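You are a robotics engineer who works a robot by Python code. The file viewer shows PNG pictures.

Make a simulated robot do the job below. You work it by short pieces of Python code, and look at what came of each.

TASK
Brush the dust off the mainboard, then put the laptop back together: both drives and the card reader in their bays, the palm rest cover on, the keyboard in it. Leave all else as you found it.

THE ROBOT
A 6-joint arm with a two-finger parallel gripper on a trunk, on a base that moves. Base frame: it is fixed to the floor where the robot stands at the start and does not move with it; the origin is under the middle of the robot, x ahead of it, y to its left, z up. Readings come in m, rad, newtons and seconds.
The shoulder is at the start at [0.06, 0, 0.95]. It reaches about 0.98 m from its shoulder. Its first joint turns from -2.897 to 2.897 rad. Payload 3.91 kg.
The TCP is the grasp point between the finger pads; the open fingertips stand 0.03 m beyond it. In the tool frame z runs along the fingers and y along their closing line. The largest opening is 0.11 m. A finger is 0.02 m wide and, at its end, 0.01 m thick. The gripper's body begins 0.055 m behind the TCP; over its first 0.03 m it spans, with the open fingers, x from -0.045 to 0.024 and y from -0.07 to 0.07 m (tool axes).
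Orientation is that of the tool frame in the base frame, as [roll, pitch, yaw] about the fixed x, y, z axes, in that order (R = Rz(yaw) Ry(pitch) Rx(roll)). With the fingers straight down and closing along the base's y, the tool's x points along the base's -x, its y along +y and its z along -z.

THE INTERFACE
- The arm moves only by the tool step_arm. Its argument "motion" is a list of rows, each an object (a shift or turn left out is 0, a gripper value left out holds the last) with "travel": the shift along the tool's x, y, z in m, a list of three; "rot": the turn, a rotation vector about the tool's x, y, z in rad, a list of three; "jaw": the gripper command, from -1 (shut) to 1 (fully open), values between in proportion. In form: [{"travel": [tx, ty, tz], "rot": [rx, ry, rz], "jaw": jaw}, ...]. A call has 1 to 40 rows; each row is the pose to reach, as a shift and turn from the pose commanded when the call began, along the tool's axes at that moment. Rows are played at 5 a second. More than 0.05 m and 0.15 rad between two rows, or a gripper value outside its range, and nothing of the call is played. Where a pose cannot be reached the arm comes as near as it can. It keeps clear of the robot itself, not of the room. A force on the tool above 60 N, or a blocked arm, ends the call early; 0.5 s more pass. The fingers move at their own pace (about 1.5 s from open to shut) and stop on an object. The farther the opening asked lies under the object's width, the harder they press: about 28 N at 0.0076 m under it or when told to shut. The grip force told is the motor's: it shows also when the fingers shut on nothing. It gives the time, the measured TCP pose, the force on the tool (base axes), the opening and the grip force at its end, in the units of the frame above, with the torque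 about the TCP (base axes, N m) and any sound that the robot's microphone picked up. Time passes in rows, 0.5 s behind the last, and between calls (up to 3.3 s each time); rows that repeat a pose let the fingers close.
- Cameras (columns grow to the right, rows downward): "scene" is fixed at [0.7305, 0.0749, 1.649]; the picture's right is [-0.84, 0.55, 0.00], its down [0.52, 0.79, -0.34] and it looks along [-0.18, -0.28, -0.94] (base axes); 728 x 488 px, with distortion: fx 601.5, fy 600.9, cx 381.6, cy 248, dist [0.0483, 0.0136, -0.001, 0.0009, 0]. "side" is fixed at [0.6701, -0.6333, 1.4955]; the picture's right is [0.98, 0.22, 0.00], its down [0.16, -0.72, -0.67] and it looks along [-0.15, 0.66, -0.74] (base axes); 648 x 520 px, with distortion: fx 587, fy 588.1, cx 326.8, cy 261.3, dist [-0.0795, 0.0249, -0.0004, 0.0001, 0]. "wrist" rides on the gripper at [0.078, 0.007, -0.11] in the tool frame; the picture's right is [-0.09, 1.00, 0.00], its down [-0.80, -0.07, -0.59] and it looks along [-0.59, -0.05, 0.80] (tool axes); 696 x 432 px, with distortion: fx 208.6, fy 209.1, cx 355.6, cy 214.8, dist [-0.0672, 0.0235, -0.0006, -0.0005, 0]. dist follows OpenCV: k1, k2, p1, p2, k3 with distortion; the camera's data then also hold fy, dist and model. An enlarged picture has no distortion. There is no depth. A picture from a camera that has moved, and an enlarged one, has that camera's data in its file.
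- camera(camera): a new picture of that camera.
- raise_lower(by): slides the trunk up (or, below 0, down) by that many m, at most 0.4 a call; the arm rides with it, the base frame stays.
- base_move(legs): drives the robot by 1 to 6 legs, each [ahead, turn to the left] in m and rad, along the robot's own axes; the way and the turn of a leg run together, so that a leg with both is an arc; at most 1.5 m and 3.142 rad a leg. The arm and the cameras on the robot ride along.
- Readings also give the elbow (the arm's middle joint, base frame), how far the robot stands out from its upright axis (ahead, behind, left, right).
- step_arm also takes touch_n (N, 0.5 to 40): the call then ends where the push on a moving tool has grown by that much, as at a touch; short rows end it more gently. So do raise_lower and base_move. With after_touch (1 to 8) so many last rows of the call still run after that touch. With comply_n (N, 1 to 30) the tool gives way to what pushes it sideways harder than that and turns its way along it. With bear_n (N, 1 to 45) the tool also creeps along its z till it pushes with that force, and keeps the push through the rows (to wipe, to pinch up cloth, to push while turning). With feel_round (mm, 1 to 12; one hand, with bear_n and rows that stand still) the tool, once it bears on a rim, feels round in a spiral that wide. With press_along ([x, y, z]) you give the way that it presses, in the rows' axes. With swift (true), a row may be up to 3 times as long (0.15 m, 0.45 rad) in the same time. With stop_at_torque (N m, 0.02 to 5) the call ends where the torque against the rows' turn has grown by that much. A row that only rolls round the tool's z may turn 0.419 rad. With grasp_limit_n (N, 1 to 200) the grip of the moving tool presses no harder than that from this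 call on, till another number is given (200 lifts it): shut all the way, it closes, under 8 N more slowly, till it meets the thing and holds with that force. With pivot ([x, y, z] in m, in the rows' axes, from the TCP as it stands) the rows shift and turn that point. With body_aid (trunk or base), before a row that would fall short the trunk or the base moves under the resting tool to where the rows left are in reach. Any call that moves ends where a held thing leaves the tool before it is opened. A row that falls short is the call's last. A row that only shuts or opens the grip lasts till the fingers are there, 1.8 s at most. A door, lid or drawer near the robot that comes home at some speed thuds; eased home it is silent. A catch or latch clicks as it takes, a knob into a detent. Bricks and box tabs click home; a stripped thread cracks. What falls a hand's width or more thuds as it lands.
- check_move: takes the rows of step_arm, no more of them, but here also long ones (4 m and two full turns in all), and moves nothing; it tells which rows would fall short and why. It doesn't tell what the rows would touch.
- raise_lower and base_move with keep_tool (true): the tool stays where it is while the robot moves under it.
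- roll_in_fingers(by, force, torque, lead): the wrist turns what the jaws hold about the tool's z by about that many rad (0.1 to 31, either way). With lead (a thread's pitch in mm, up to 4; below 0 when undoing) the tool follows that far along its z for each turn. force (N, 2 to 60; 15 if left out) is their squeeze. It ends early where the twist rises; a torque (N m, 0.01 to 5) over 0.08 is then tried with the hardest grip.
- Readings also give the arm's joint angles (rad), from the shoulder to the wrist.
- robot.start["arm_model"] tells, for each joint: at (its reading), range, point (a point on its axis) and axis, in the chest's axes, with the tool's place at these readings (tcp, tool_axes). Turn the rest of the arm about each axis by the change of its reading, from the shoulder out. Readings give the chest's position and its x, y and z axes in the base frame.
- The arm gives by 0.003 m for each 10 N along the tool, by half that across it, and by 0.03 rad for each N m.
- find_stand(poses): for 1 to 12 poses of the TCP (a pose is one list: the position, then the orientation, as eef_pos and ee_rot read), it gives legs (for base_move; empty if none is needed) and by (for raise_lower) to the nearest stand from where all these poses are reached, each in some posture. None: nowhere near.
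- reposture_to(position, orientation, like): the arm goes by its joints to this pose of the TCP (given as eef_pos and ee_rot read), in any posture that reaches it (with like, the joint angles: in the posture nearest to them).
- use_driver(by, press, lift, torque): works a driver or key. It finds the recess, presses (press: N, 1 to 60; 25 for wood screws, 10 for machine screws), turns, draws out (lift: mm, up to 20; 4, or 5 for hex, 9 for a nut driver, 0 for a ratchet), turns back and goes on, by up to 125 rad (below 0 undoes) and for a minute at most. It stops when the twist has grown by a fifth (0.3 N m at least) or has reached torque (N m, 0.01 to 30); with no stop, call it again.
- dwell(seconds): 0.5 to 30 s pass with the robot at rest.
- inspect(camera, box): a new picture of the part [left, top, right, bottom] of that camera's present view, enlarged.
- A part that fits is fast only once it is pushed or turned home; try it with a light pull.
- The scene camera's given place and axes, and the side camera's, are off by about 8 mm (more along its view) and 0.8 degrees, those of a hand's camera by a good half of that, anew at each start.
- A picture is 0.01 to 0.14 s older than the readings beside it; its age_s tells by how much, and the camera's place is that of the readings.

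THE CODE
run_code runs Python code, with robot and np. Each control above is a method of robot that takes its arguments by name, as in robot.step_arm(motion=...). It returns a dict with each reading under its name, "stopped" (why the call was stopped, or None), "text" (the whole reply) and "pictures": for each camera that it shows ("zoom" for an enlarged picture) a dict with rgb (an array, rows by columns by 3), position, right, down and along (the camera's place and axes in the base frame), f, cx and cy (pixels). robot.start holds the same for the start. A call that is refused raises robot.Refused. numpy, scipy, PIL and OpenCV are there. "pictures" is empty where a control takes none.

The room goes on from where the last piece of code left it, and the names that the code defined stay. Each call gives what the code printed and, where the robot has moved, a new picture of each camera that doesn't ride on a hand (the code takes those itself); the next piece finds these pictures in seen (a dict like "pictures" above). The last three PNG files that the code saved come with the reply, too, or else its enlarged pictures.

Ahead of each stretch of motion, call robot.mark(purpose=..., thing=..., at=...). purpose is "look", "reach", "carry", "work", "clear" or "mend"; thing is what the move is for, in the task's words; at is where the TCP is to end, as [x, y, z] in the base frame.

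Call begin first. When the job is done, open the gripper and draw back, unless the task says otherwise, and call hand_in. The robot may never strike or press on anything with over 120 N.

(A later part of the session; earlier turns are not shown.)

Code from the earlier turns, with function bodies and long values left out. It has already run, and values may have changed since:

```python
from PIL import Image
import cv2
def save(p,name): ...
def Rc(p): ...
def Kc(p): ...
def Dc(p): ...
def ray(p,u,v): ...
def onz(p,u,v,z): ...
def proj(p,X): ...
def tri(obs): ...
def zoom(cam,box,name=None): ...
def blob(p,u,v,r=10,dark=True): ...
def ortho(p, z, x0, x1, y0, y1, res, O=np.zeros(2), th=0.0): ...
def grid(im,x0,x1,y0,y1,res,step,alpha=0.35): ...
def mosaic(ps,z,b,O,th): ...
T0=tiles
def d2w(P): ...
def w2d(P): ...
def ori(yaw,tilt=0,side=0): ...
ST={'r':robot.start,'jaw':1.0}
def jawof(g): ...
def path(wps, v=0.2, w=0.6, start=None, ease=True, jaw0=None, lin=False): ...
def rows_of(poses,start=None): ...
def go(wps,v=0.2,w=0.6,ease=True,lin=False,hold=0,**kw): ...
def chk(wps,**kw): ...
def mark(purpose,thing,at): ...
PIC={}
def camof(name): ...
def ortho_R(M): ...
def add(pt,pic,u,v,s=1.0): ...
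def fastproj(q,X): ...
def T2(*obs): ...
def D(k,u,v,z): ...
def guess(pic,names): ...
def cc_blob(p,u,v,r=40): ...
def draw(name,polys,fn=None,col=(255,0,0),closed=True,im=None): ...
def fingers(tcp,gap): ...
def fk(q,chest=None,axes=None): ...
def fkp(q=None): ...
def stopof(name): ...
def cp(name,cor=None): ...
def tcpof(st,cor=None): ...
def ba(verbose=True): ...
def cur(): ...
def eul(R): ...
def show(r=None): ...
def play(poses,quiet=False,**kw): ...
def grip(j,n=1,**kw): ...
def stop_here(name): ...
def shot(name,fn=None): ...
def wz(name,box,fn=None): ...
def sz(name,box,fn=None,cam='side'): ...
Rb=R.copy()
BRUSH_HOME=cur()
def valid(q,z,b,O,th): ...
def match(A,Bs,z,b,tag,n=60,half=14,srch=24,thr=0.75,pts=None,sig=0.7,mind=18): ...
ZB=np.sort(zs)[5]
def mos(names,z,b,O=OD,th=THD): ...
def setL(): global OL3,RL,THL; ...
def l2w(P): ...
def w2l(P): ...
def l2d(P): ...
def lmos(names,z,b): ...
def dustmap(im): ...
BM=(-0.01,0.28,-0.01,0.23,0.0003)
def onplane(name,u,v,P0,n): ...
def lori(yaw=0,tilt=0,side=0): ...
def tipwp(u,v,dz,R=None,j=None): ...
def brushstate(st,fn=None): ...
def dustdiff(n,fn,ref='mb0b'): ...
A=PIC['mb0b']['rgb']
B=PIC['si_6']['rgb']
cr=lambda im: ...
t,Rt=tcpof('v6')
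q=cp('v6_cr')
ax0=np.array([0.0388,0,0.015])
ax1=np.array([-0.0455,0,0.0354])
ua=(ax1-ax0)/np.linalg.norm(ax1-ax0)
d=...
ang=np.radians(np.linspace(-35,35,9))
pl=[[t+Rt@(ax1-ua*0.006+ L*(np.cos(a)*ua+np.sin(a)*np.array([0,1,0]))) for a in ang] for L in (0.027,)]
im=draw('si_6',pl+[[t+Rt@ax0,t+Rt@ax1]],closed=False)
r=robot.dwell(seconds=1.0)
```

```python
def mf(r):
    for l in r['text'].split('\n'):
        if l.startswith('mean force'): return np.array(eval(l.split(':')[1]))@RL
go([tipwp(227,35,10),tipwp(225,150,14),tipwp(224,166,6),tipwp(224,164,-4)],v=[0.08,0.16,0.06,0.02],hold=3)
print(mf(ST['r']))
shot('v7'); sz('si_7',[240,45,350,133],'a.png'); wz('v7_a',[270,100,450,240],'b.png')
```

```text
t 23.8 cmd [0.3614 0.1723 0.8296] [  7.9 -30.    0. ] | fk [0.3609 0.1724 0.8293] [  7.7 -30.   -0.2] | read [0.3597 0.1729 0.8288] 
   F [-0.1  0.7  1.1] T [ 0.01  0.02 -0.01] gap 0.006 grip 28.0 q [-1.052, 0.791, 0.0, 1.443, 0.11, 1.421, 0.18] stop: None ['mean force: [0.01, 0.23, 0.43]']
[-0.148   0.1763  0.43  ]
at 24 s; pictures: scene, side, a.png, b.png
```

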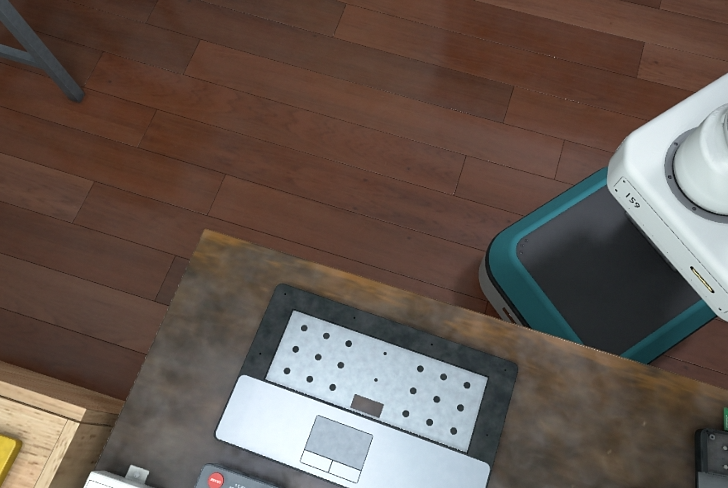

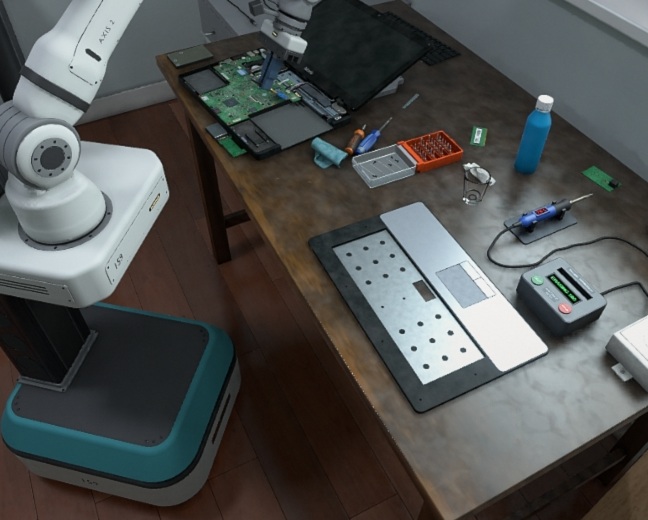

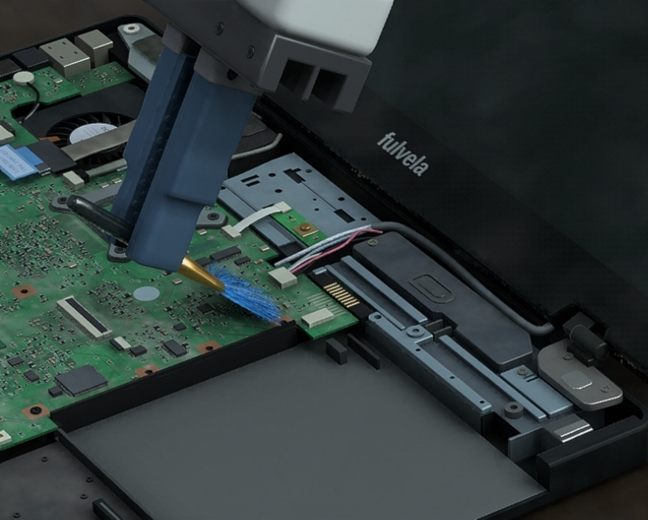

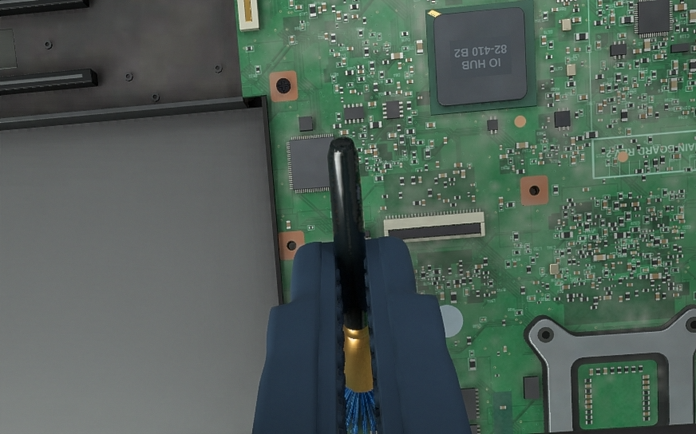

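```python
go([tipwp(224,100,-4),tipwp(224,24,-4)],v=0.07)
shot('v8'); sz('si_8',[196,42,304,128],'a.png')
def rawdiff(n,ref,fn,gain=7):
    A=PIC[ref]['rgb']; B=PIC[n]['rgb']
    d=cv2.GaussianBlur(B.astype(np.float32),(0,0),1.5)-cv2.GaussianBlur(A.astype(np.float32),(0,0),1.5)
    Image.fromarray(cv2.resize(np.clip(128+d*gain,0,255).astype(np.uint8),None,fx=1.6,fy=1.6)).save(fn)
rawdiff('si_8','si_6','b.png'); dustdiff('si_8','c.png','si_6')
```

```text
t 26.7 cmd [0.3806 0.0336 0.8296] [  7.9 -30.    0. ] | fk [0.3807 0.0336 0.8295] [  7.8 -29.8  -0.1] | read [0.38   0.0325 0.827 ] 
   F [0.2 0.4 0. ] T [0.01 0.01 0.02] gap 0.006 grip 27.9 q [-1.114, 0.527, 0.0, 1.958, 0.152, 1.164, 0.19] stop: None []
at 27 s; pictures: scene, side, a.png, b.png, c.png
```

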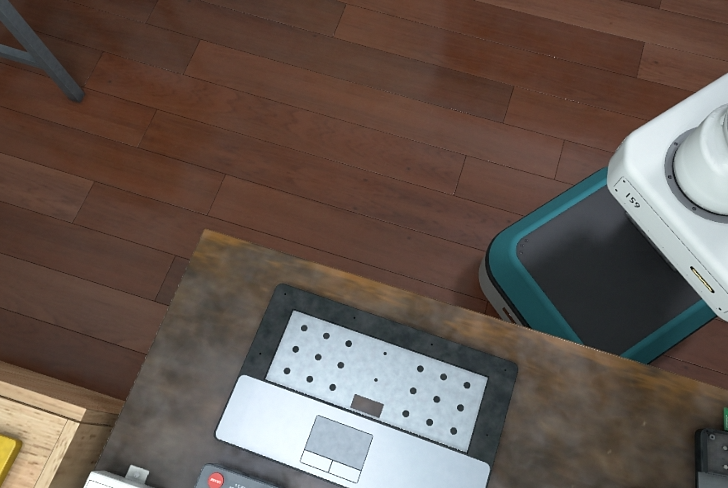

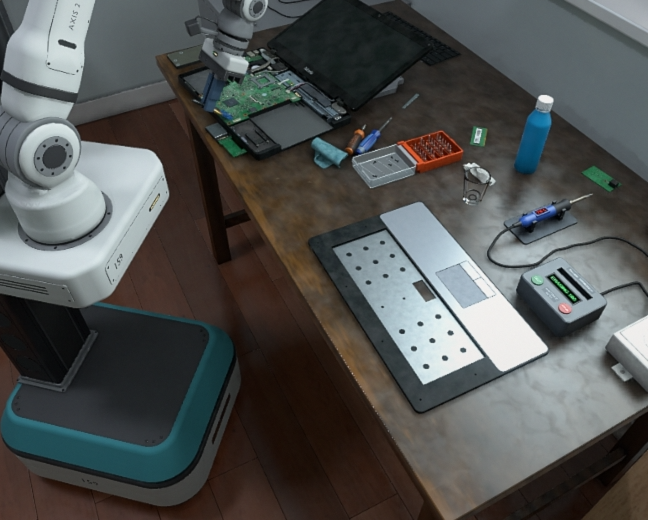

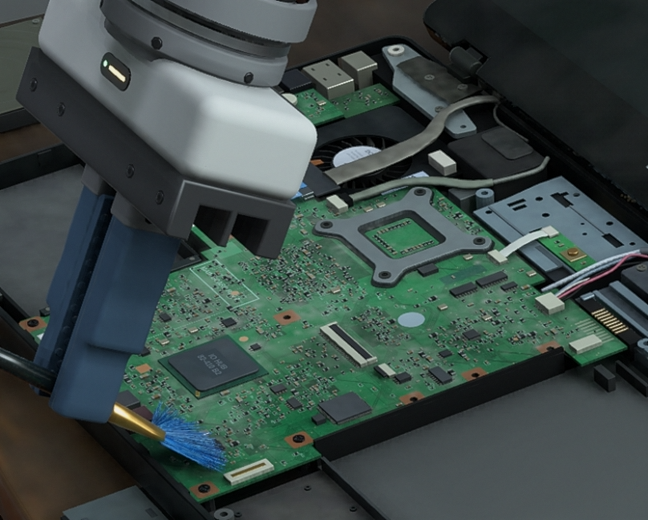

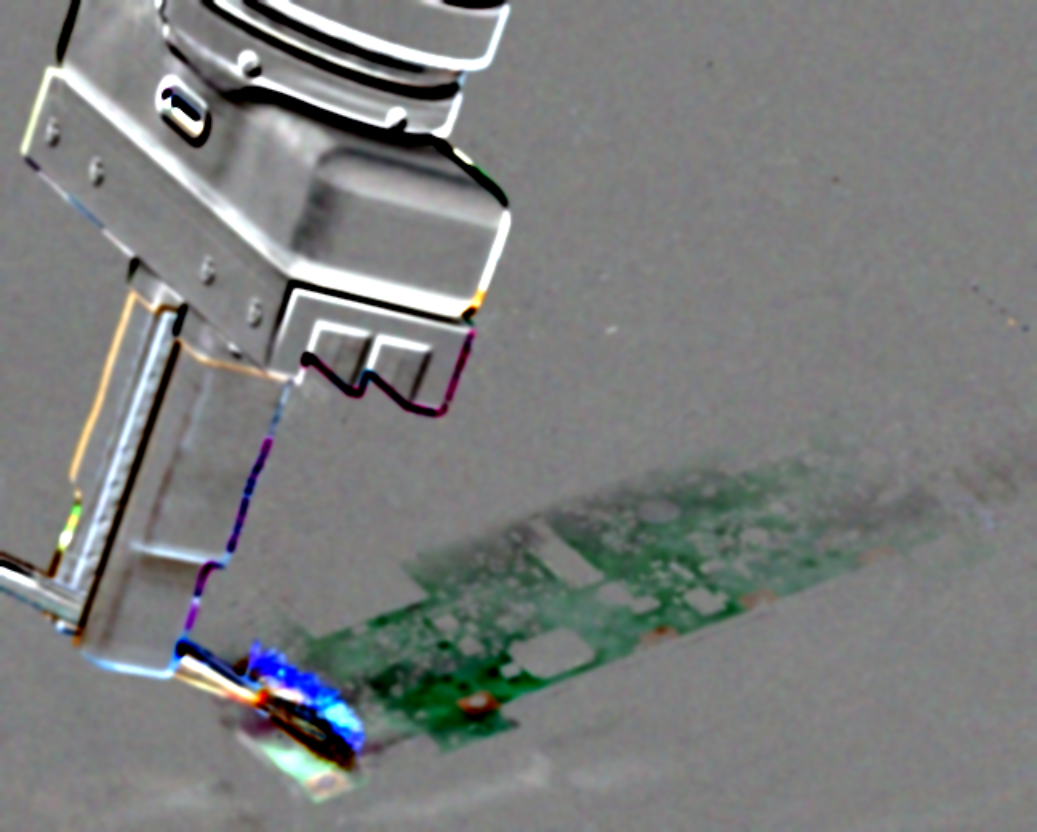

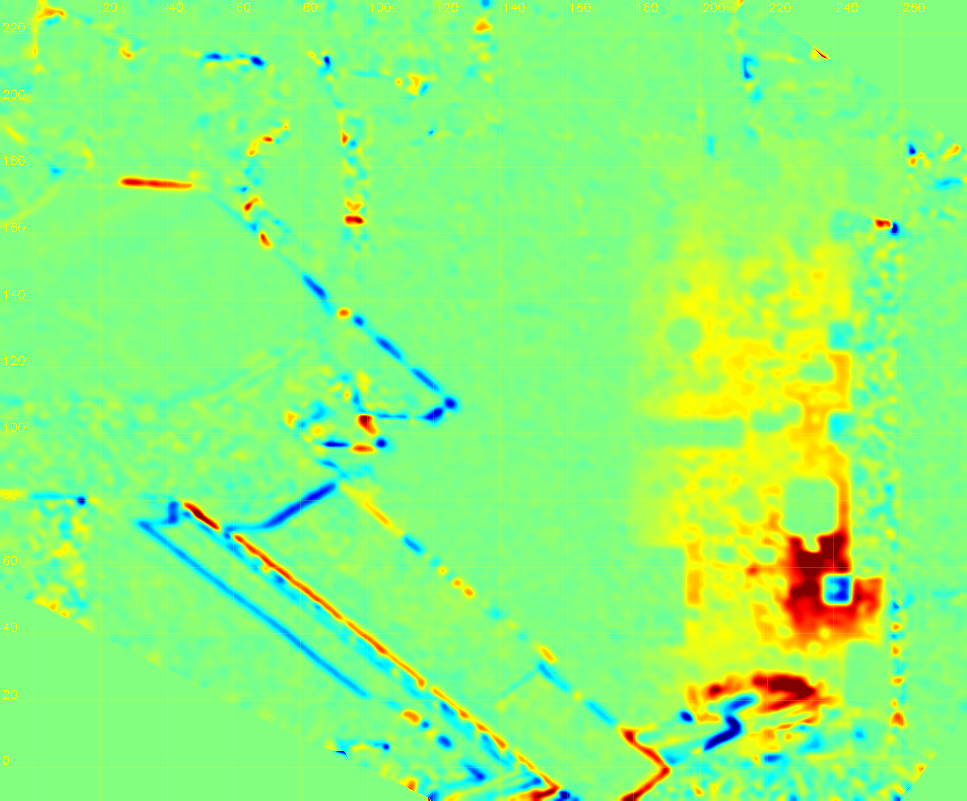

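```python
RB=lori(0,-38)
def stroke(u,v0,v1,d=-4,d0=None,up=12,R=None):
    R=RB if R is None else R; d0=d if d0 is None else d0
    w=[tipwp(u,v0-6,up,R),tipwp(u,v0+1,5,R),tipwp(u,v0,d0,R)]; s=[0.2,0.07,0.035]
    if d0!=d: w+=[tipwp(u,132,d0,R),tipwp(u,120,d,R)]; s+=[0.08,0.08]
    w+=[tipwp(u,v1+8,d,R),tipwp(u,v1,-1,R),tipwp(u,v1,up,R)]; s+=[0.08,0.05,0.06]
    return w,s
def strokes(lst,first=None):
    W=[] if first is None else [first]; S=[] if first is None else [0.06]
    for a in lst:
        w,s=stroke(*a); W+=w; S+=s
    return W,S
W,S=strokes([(234,180,18),(214,170,18),(194,180,22)],first=tipwp(225,30,12,lori(0,-32)))
chk(W,v=S)
mark('work','mainboard',W[-1][0])
go(W,v=S)
shot('v9'); sz('si_9',[196,42,304,128],'a.png'); dustdiff('si_9','b.png','mb0b'); wz('v9_a',[270,100,450,240],'c.png')
```

```text
every row is in reach
t 40.2 cmd [0.3499 0.037  0.8501] [  7.9 -38.    0. ] | fk [0.3486 0.0365 0.8505] [  7.6 -37.8  -0.2] | read [0.346  0.0358 0.8493] 
   F [ 0.3  0.9 -0.2] T [0.03 0.02 0.  ] gap 0.006 grip 28.9 q [-1.154, 0.588, 0.0, 1.822, 0.201, 1.37, 0.223] stop: None []
at 40 s; pictures: scene, side, a.png, b.png, c.png
```

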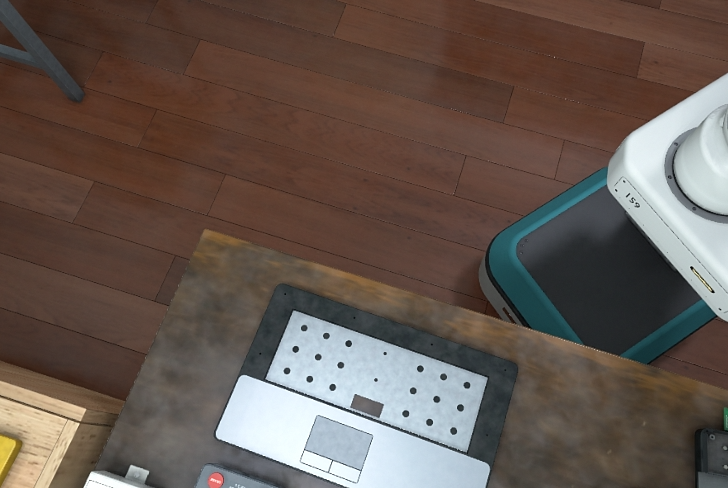

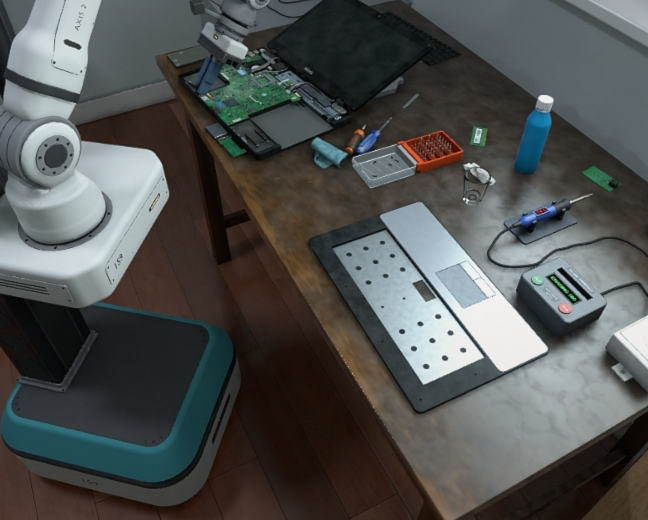

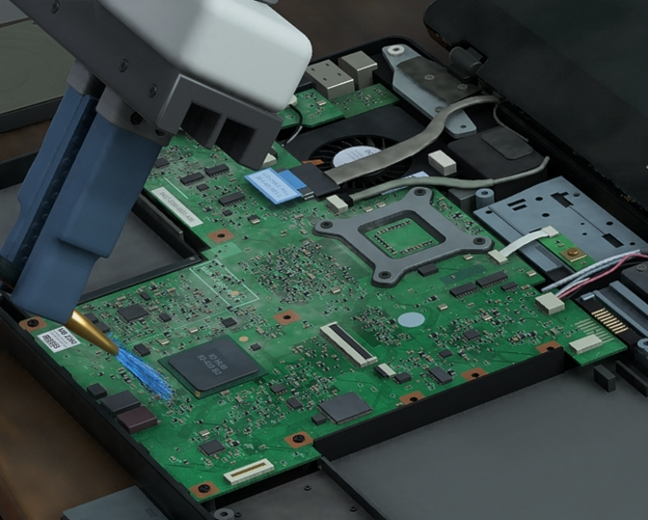

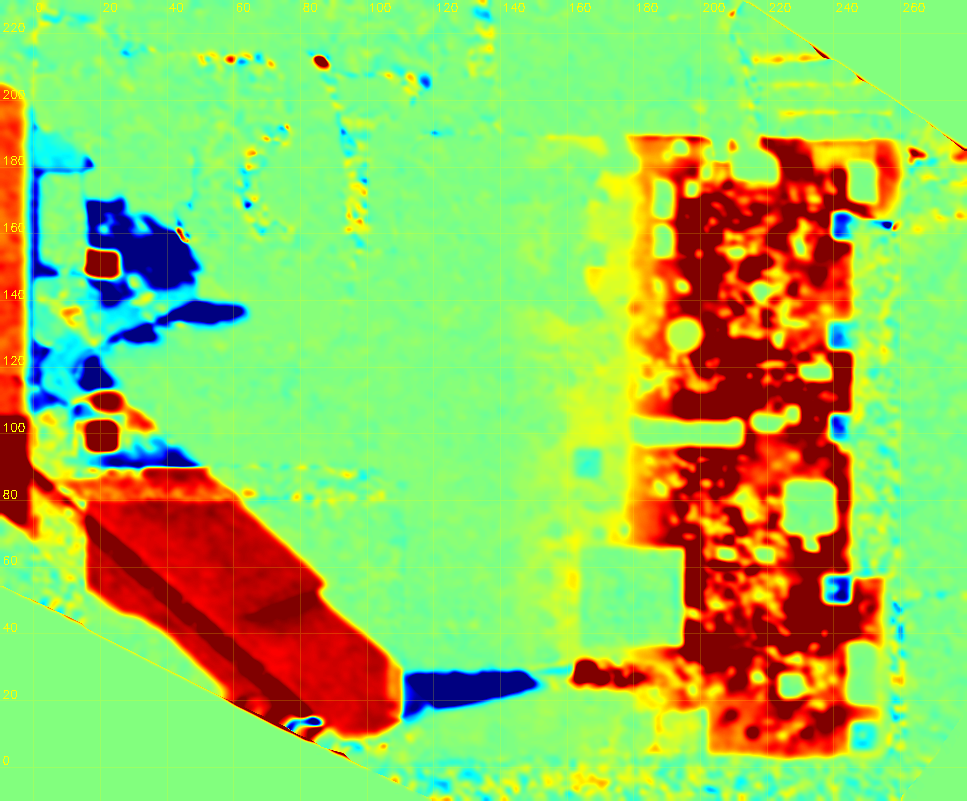

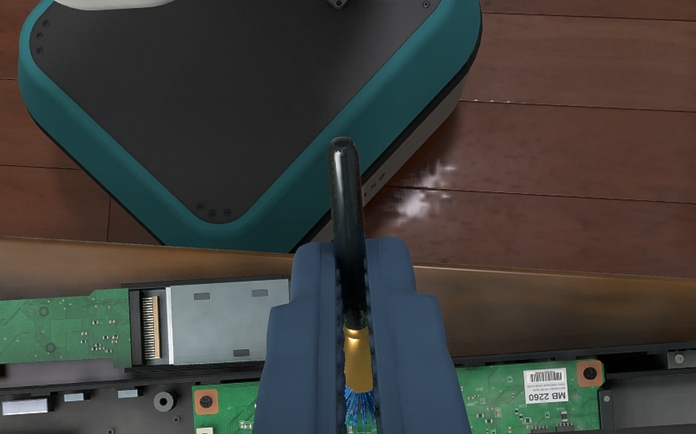

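```python
W,S=strokes([(184,176,22),(168,180,18,-4,-3),(152,182,18,-4,-3),(137,182,18,-4,-3),(124,182,18,-4,-3)])
chk(W,v=S)
mark('work','mainboard',W[-1][0])
go(W,v=S)
shot('v10'); sz('si_10',[196,42,304,128],'a.png'); dustdiff('si_10','b.png','mb0b'); wz('v10_a',[270,100,450,240],'c.png')
wz('v10_hd',[380,150,560,262]);
```

```text
every row is in reach
t 61.7 cmd [0.2811 0.0234 0.8501] [  7.9 -38.    0. ] | fk [0.2809 0.0227 0.8503] [  7.7 -37.9  -0.2] | read [0.2798 0.0229 0.8489] 
   F [ 0.  -0.1  0.2] T [ 0.02 -0.01  0.  ] gap 0.006 grip 28.0 q [-1.276, 0.63, 0.0, 1.742, 0.272, 1.389, 0.314] stop: None []
at 62 s; pictures: scene, side, a.png, b.png, c.png
```

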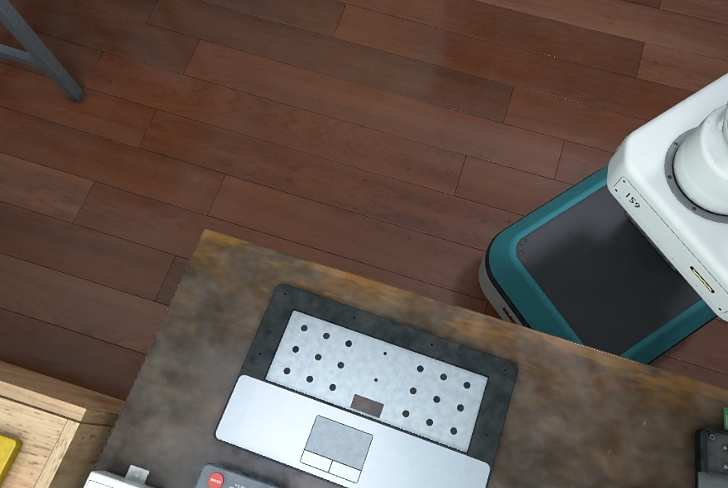

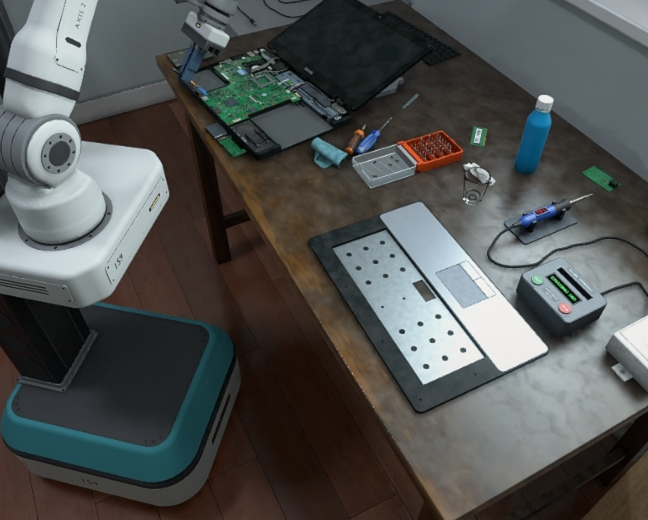

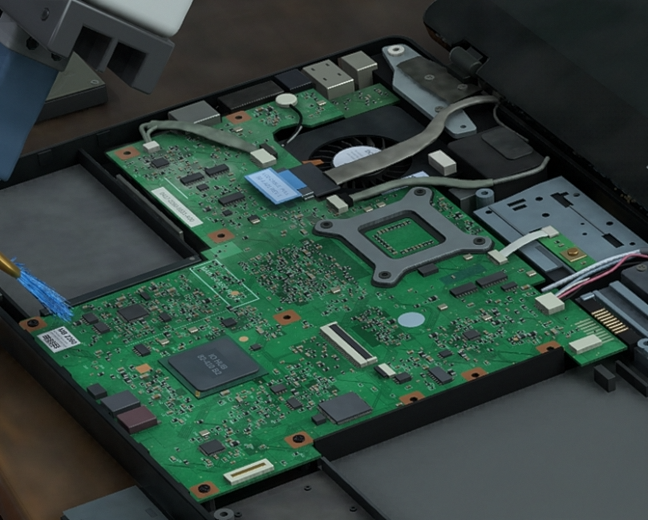

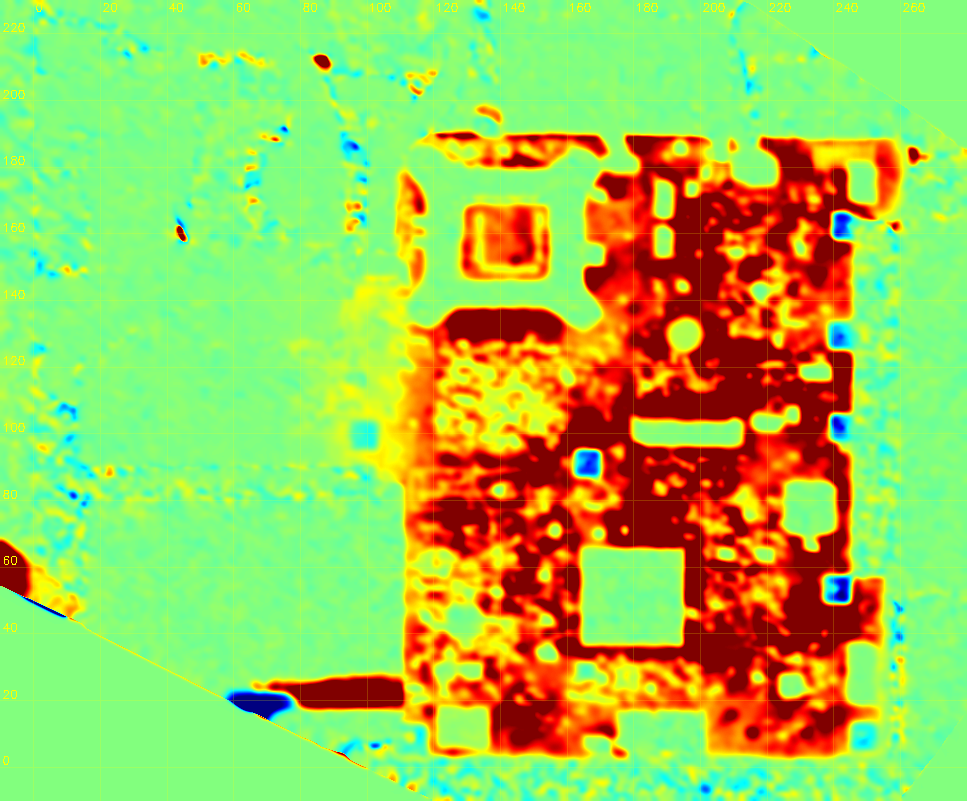

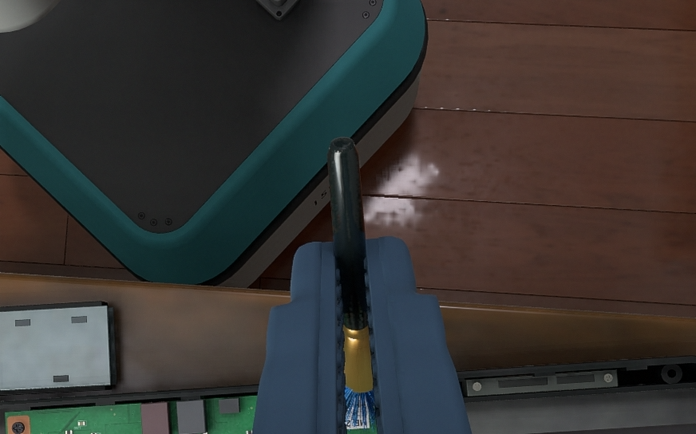

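```python
RW=lori(-20,-38); RW2=lori(-10,-38)
W,S=strokes([(112,168,84,-4,-3),(98,146,90),(82,146,92,-4,-3),(66,150,92,-4,-3,12,RW2),(50,152,92,-4,-3,12,RW2),(36,204,92,-4,-3,14,RW),(28,204,92,-4,-3,14,RW)])
chk(W,v=S)
mark('work','mainboard',W[-1][0])
go(W,v=S)
shot('v11'); sz('si_11',[196,42,304,128],'a.png'); dustdiff('si_11','b.png','mb0b'); wz('v11_a',[300,60,600,246],'c.png')
```

```text
every row is in reach
t 78.3 cmd [0.1664 0.0839 0.8521] [-12.1 -38.   -0. ] | fk [0.1664 0.084  0.8532] [-12.1 -38.1  -0.1] | read [0.1647 0.0833 0.8529] 
   F [-0.3 -0.2 -0.6] T [0.   0.   0.02] gap 0.006 grip 27.8 q [-1.316, 0.815, 0.0, 1.372, 0.478, 1.454, 0.656] stop: None []
at 78 s; pictures: scene, side, a.png, b.png, c.png
```

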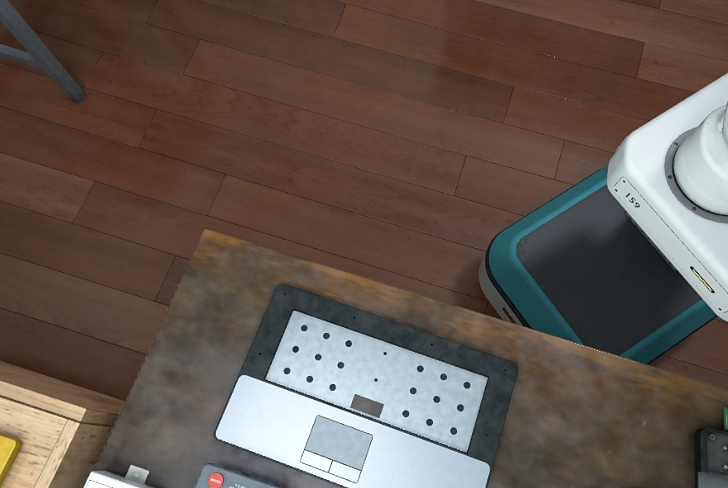

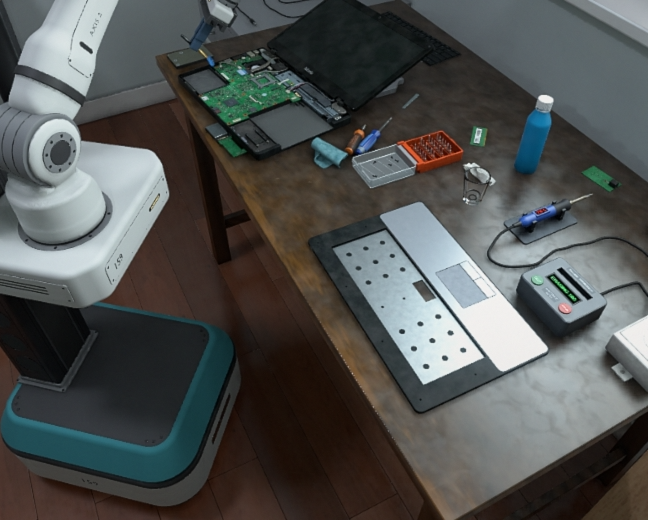

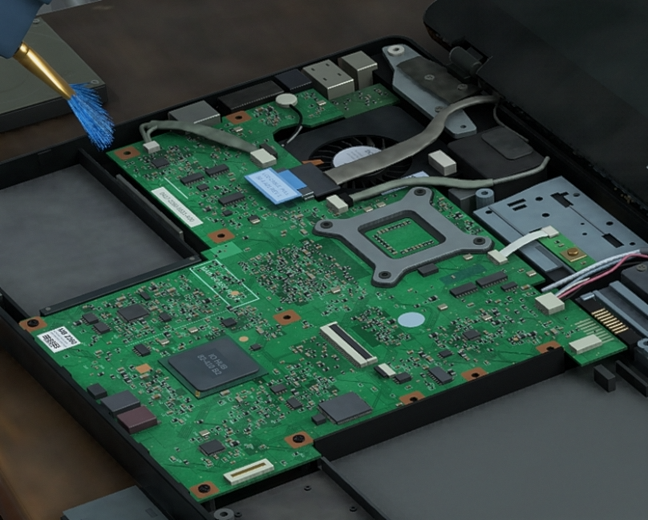

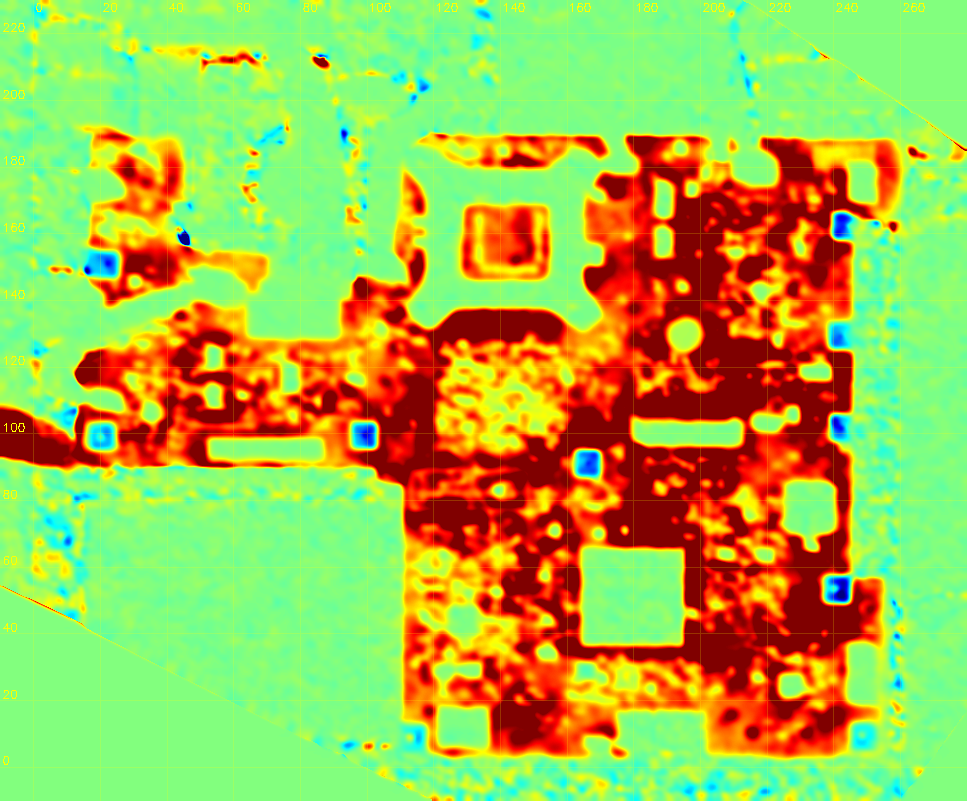

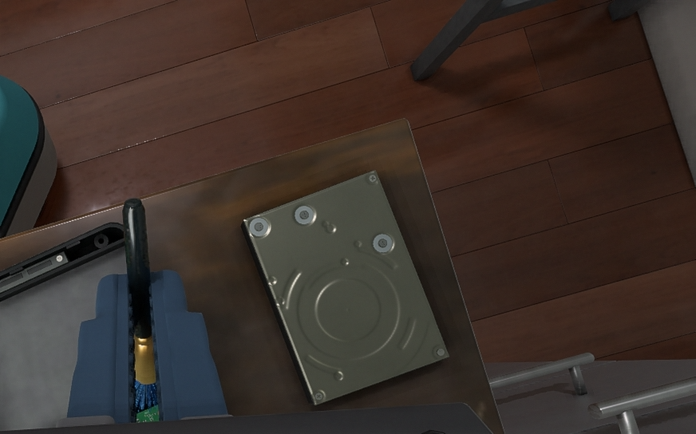

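```python
def haze(im):
    f=im.astype(np.float32); r,g=f[...,0],f[...,1]
    ratio=cv2.GaussianBlur(r,(0,0),1.2)/np.maximum(cv2.GaussianBlur(g,(0,0),1.2),1); ratio[g<55]=1.5
    m=cv2.GaussianBlur(cv2.erode(ratio,np.ones((15,15))),(0,0),3)
    out=cv2.applyColorMap(np.clip((m-0.2)/0.5*255,0,255).astype(np.uint8),cv2.COLORMAP_JET)[...,::-1].copy(); out[m>0.85]=0
    return out
Image.fromarray(grid(haze(lmos(['si_11'],ZB,BM)),*BM,0.02,0.2)).save('a.png')
Image.fromarray(grid(haze(lmos(['mb0b'],ZB,BM)),*BM,0.02,0.2)).save('b.png')
Image.fromarray(grid(lmos(['si_11'],ZB,BM),*BM,0.02,0.1)).save('c.png')
wz('v11_hd',[380,125,540,240]); wz('v11_bay',[215,150,365,245]); sz('si_hd',[158,35,266,121]); sz('si_cr',[195,95,303,181])
```

```text
at 78 s; pictures: a.png, b.png, c.png
```

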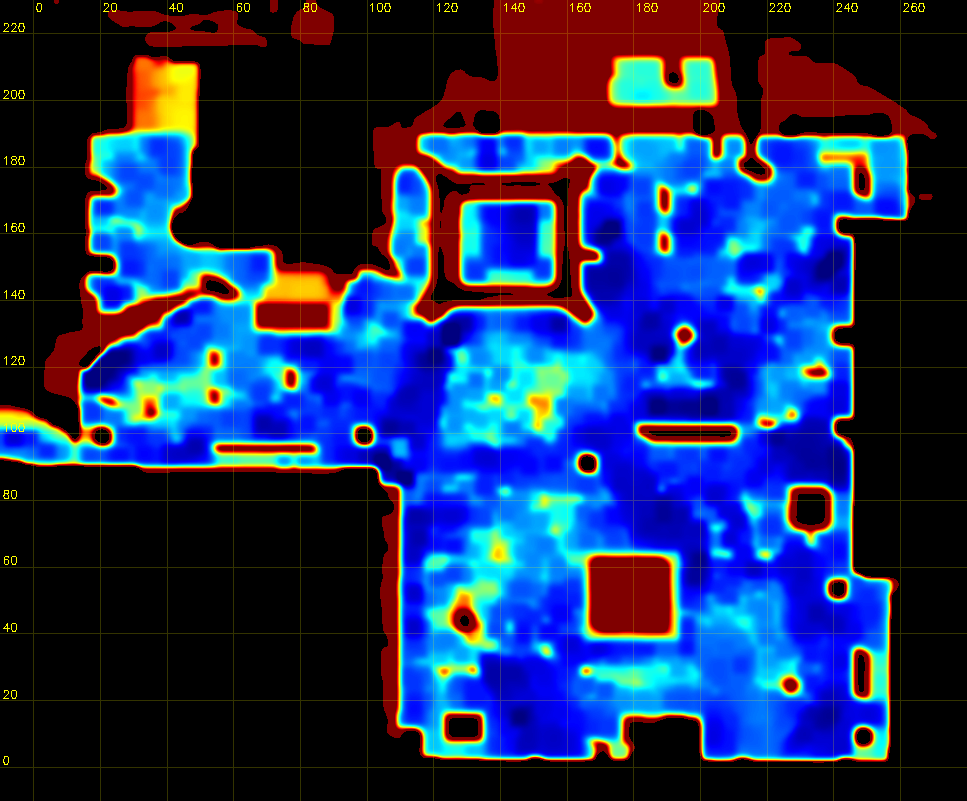

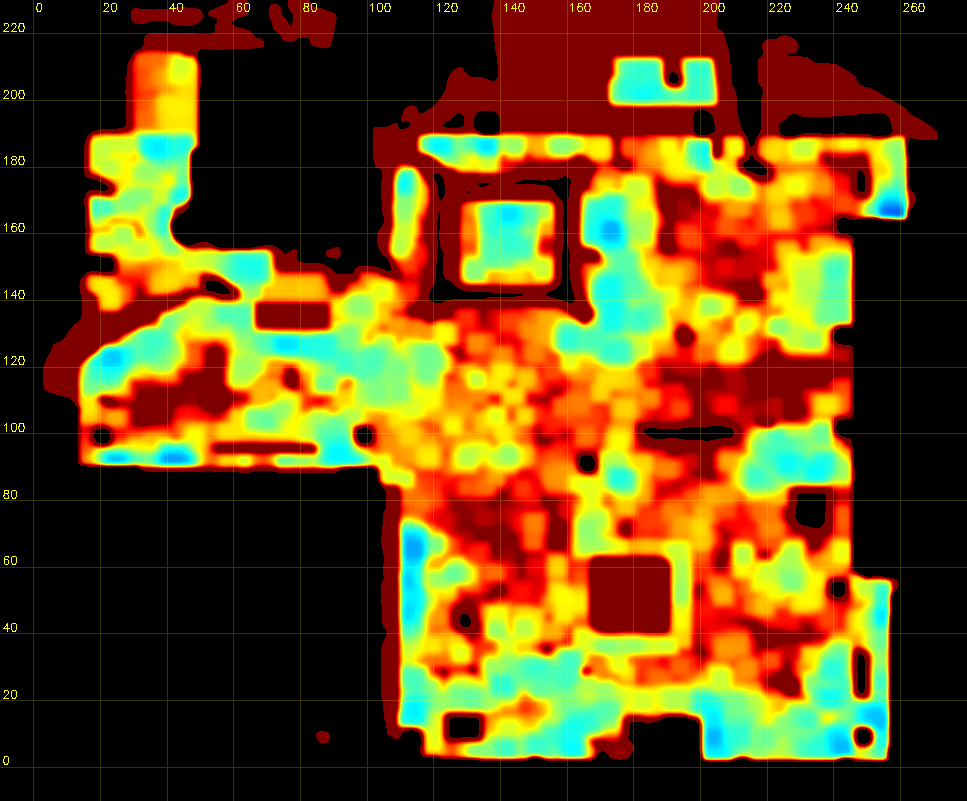

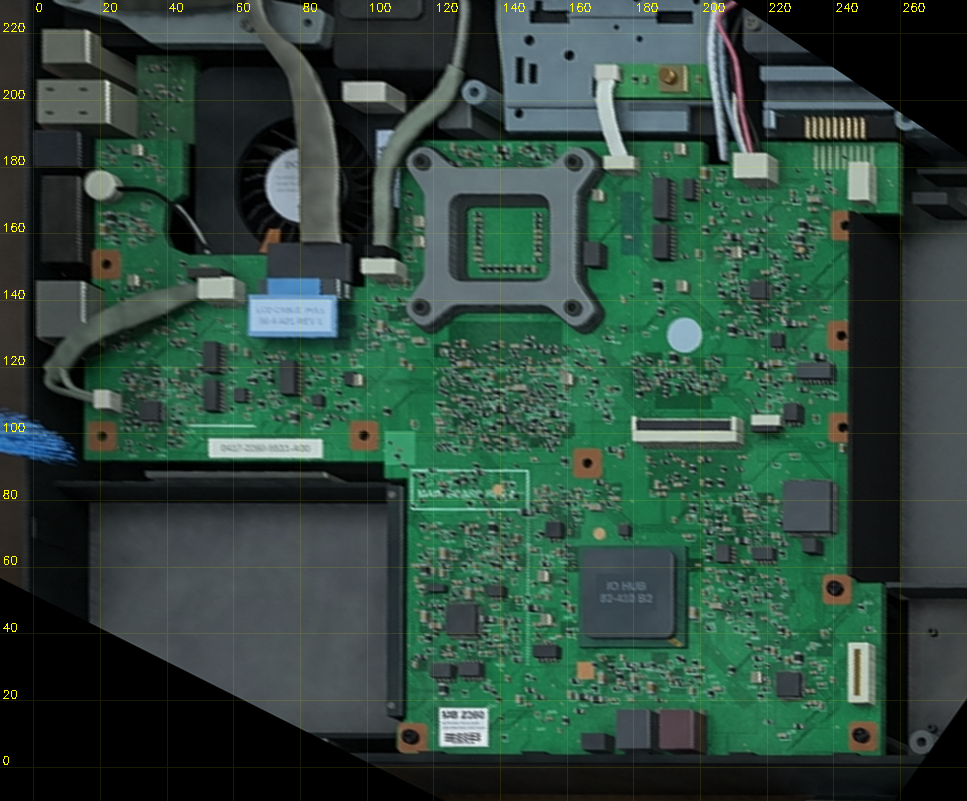

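```python
gh=w2d(BRUSH_HOME[0])
mark('carry','brush',gh)
go([((0.24,0.16,0.885),ori(-14,-36),None),((0.35,0.245,0.895),ori(-15,-30),None)],v=0.16)
shot('v12','a.png')
V12=[]
for i,x in enumerate((190,290,390)):
    for j,y in enumerate((0,60,120,180)):
        n='v12_t%d%d'%(i,j); wz(n,[x,y,x+116,y+72]); V12.append(n)
wz('v12_hd',[380,0,580,124])
im=lmos(['v12','v12_hd']+V12,ZB,BM); Image.fromarray(grid(im,*BM,0.02,0.1)).save('b.png'); Image.fromarray(grid(haze(im),*BM,0.02,0.2)).save('c.png')
```

```text
t 80.9 cmd [0.35  0.245 0.895] [-15. -30.  -0.] | fk [0.3487 0.2466 0.8959] [-14.7 -29.9   0.1] | read [0.3468 0.2473 0.8948] 
   F [-0.6  1.   0.7] T [-0.    0.01  0.01] gap 0.006 grip 28.0 q [-0.976, 0.864, 0.0, 1.103, 0.262, 1.63, 0.497] stop: None []
at 81 s; pictures: scene, side, a.png, b.png, c.png
```

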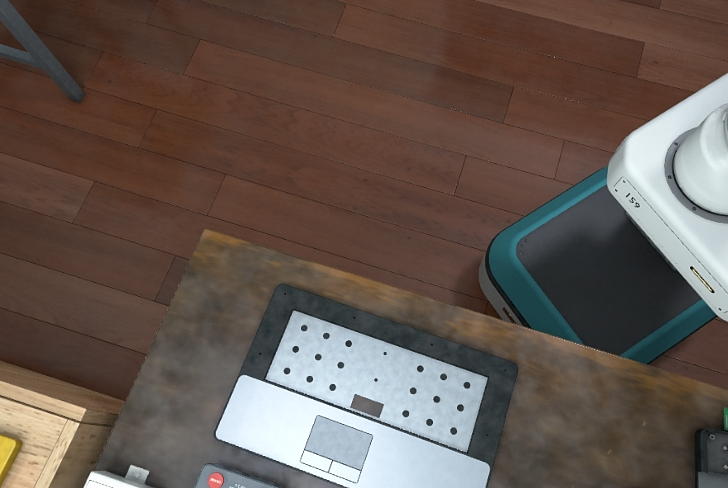

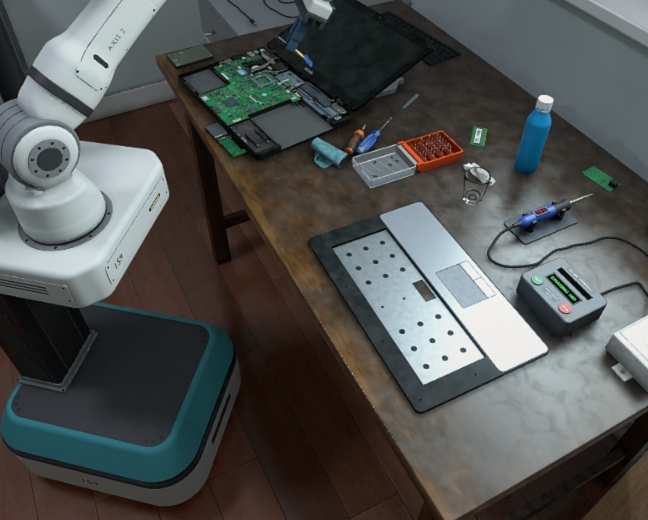

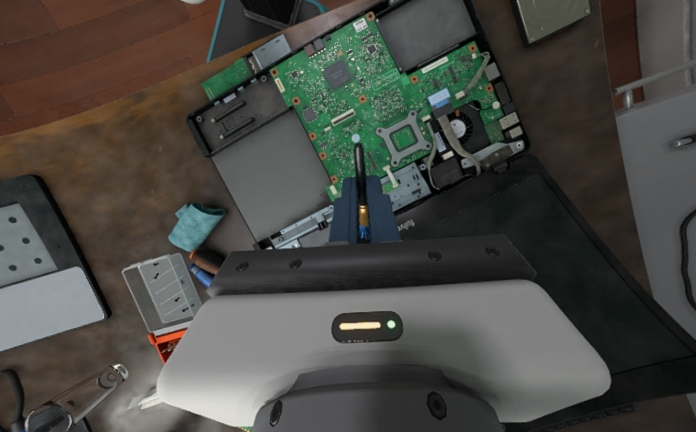

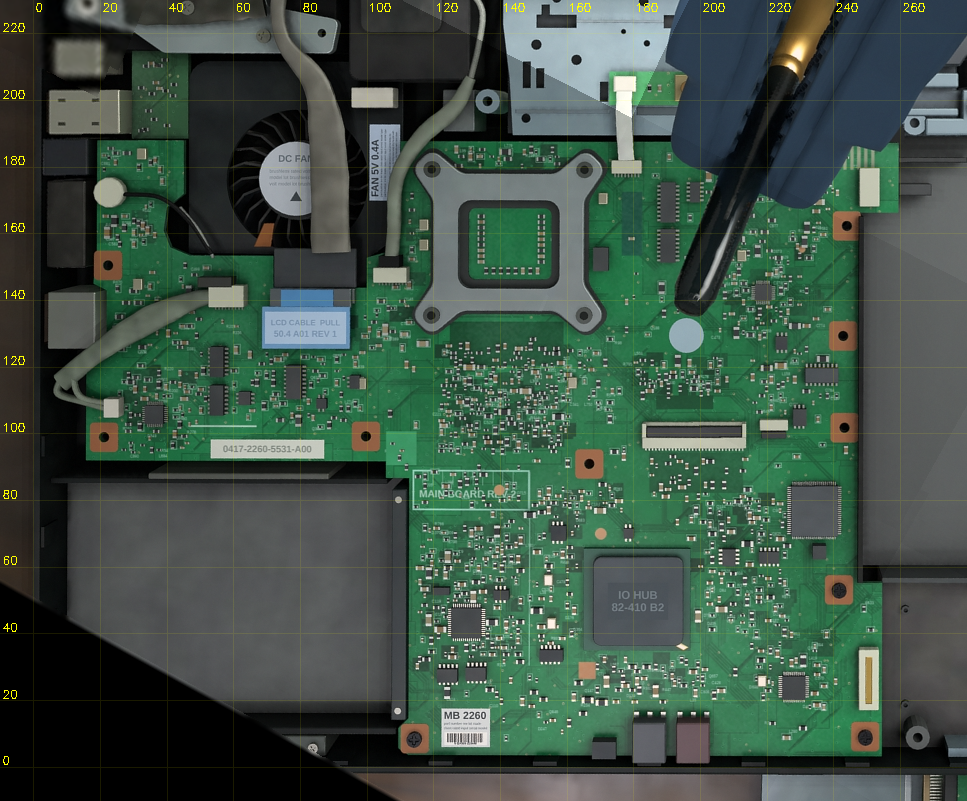

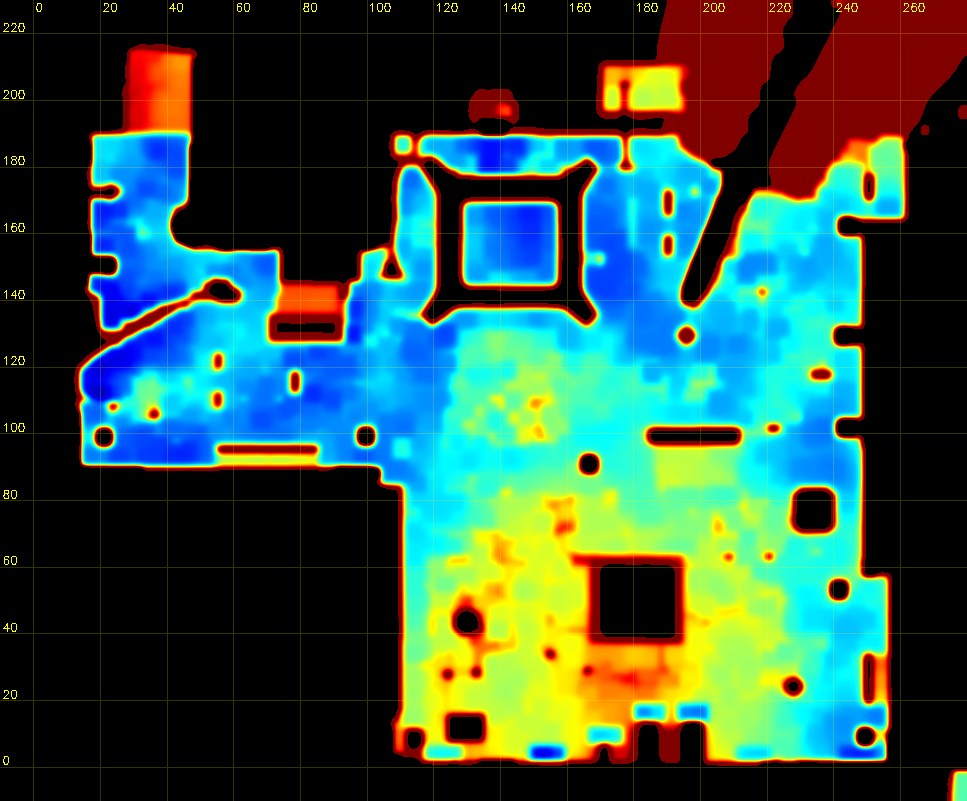

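```python
wz('v12_hinge',[440,110,600,215]); wz('v12_lid',[520,200,696,432]); wz('v12_odd',[180,90,380,255]); wz('v12_pr',[0,165,130,360])
mark('carry','brush',gh)
go([((0.60,0.24,0.87),ori(-24,12),None),(gh+[-0.002,-0.004,0.035],Rb,None),(gh+[0,0,0.0008],Rb,None)],v=[0.2,0.12,0.04])
mark('clear','brush',gh+[0,0,0.07])
grip(jawof(0.018))
go([(gh+[-0.006,-0.012,0.045],Rb,None)],v=0.08)
shot('v13','a.png'); sz('si_13',[340,120,450,208],'b.png')
```

```text
t 84.6 cmd [0.6717 0.2702 0.7877] [-28.3  25.    0.1] | fk [0.6728 0.2696 0.7869] [-27.9  25.1  -0.2] | read [0.6714 0.2703 0.7865] 
   F [-0.1 -0.1  1.9] T [-0.06  0.04  0.  ] gap 0.006 grip 28.1 q [-0.565, 0.625, 0.0, 1.902, -0.656, 0.253, 0.97] stop: None []
t 85.3 cmd [0.6717 0.2702 0.7877] [-28.3  25.    0.1] | fk [0.6728 0.2697 0.7867] [-27.9  25.1  -0.2] | read [0.6713 0.2704 0.7861] 
   F [ 0.5 -0.7 -1. ] T [ 0.01 -0.02 -0.01] gap 0.018 grip 0.1 q [-0.565, 0.625, 0.0, 1.902, -0.656, 0.253, 0.97] stop: None ['mean force: [0.36, 0.0, 0.57]']
t 86.9 cmd [0.6657 0.2582 0.8319] [-28.3  25.    0.1] | fk [0.6667 0.2585 0.8317] [-27.9  25.1  -0.1] | read [0.6656 0.2583 0.832 ] 
   F [-0.5  0.2  0.1] T [0.01 0.   0.  ] gap 0.018 grip 0.0 q [-0.574, 0.522, 0.0, 1.929, -0.518, 0.319, 0.834] stop: None []
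at 87 s; pictures: scene, side, a.png, b.png
```

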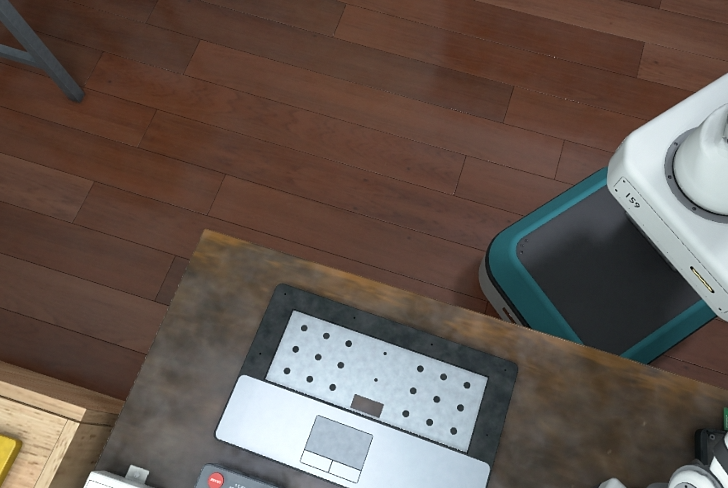

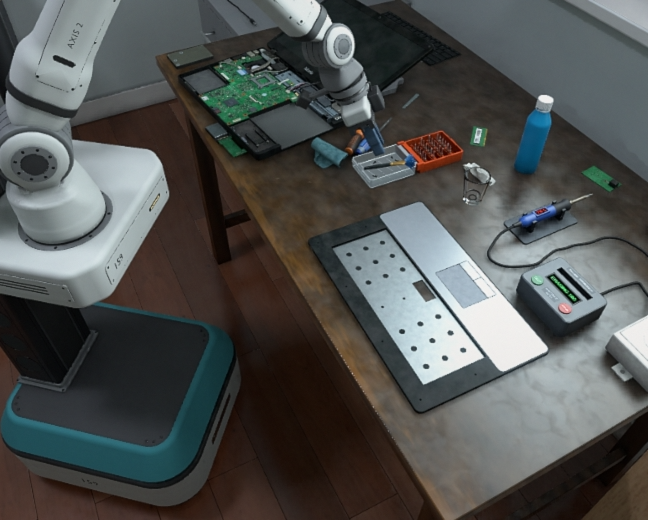

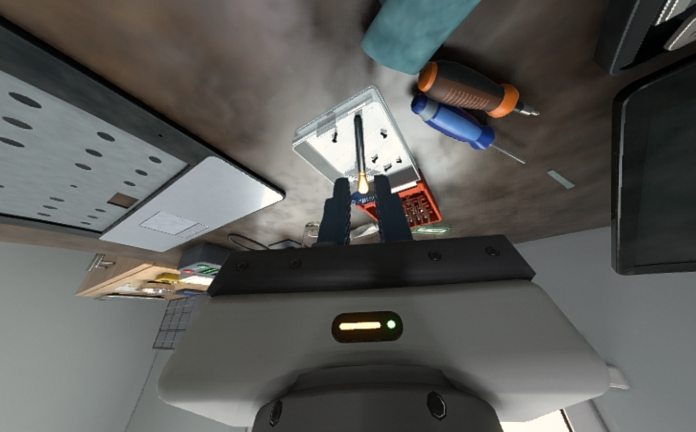

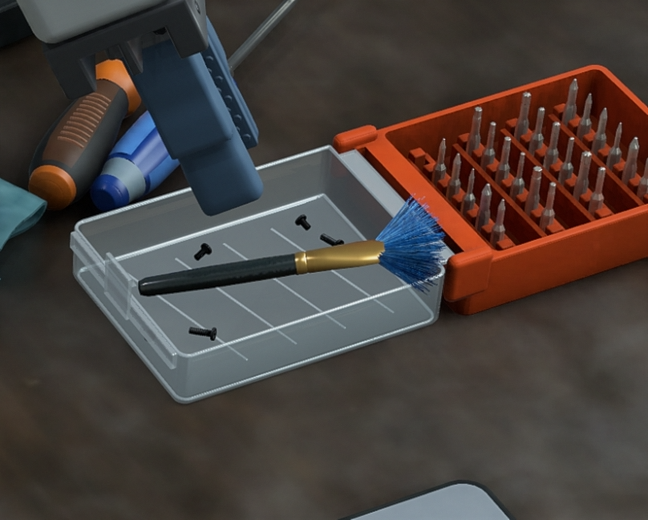

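```python
wz('v13_lid',[560,20,696,300],'a.png')
PIC['si_odd']=T0[6]; PIC['si_odd2']=T0[7]
sz('si_odd3',[340,50,448,136],'b.png')
save(PIC['v12_lid'],'c.png')
```

```text
at 87 s; pictures: a.png, b.png, c.png
```

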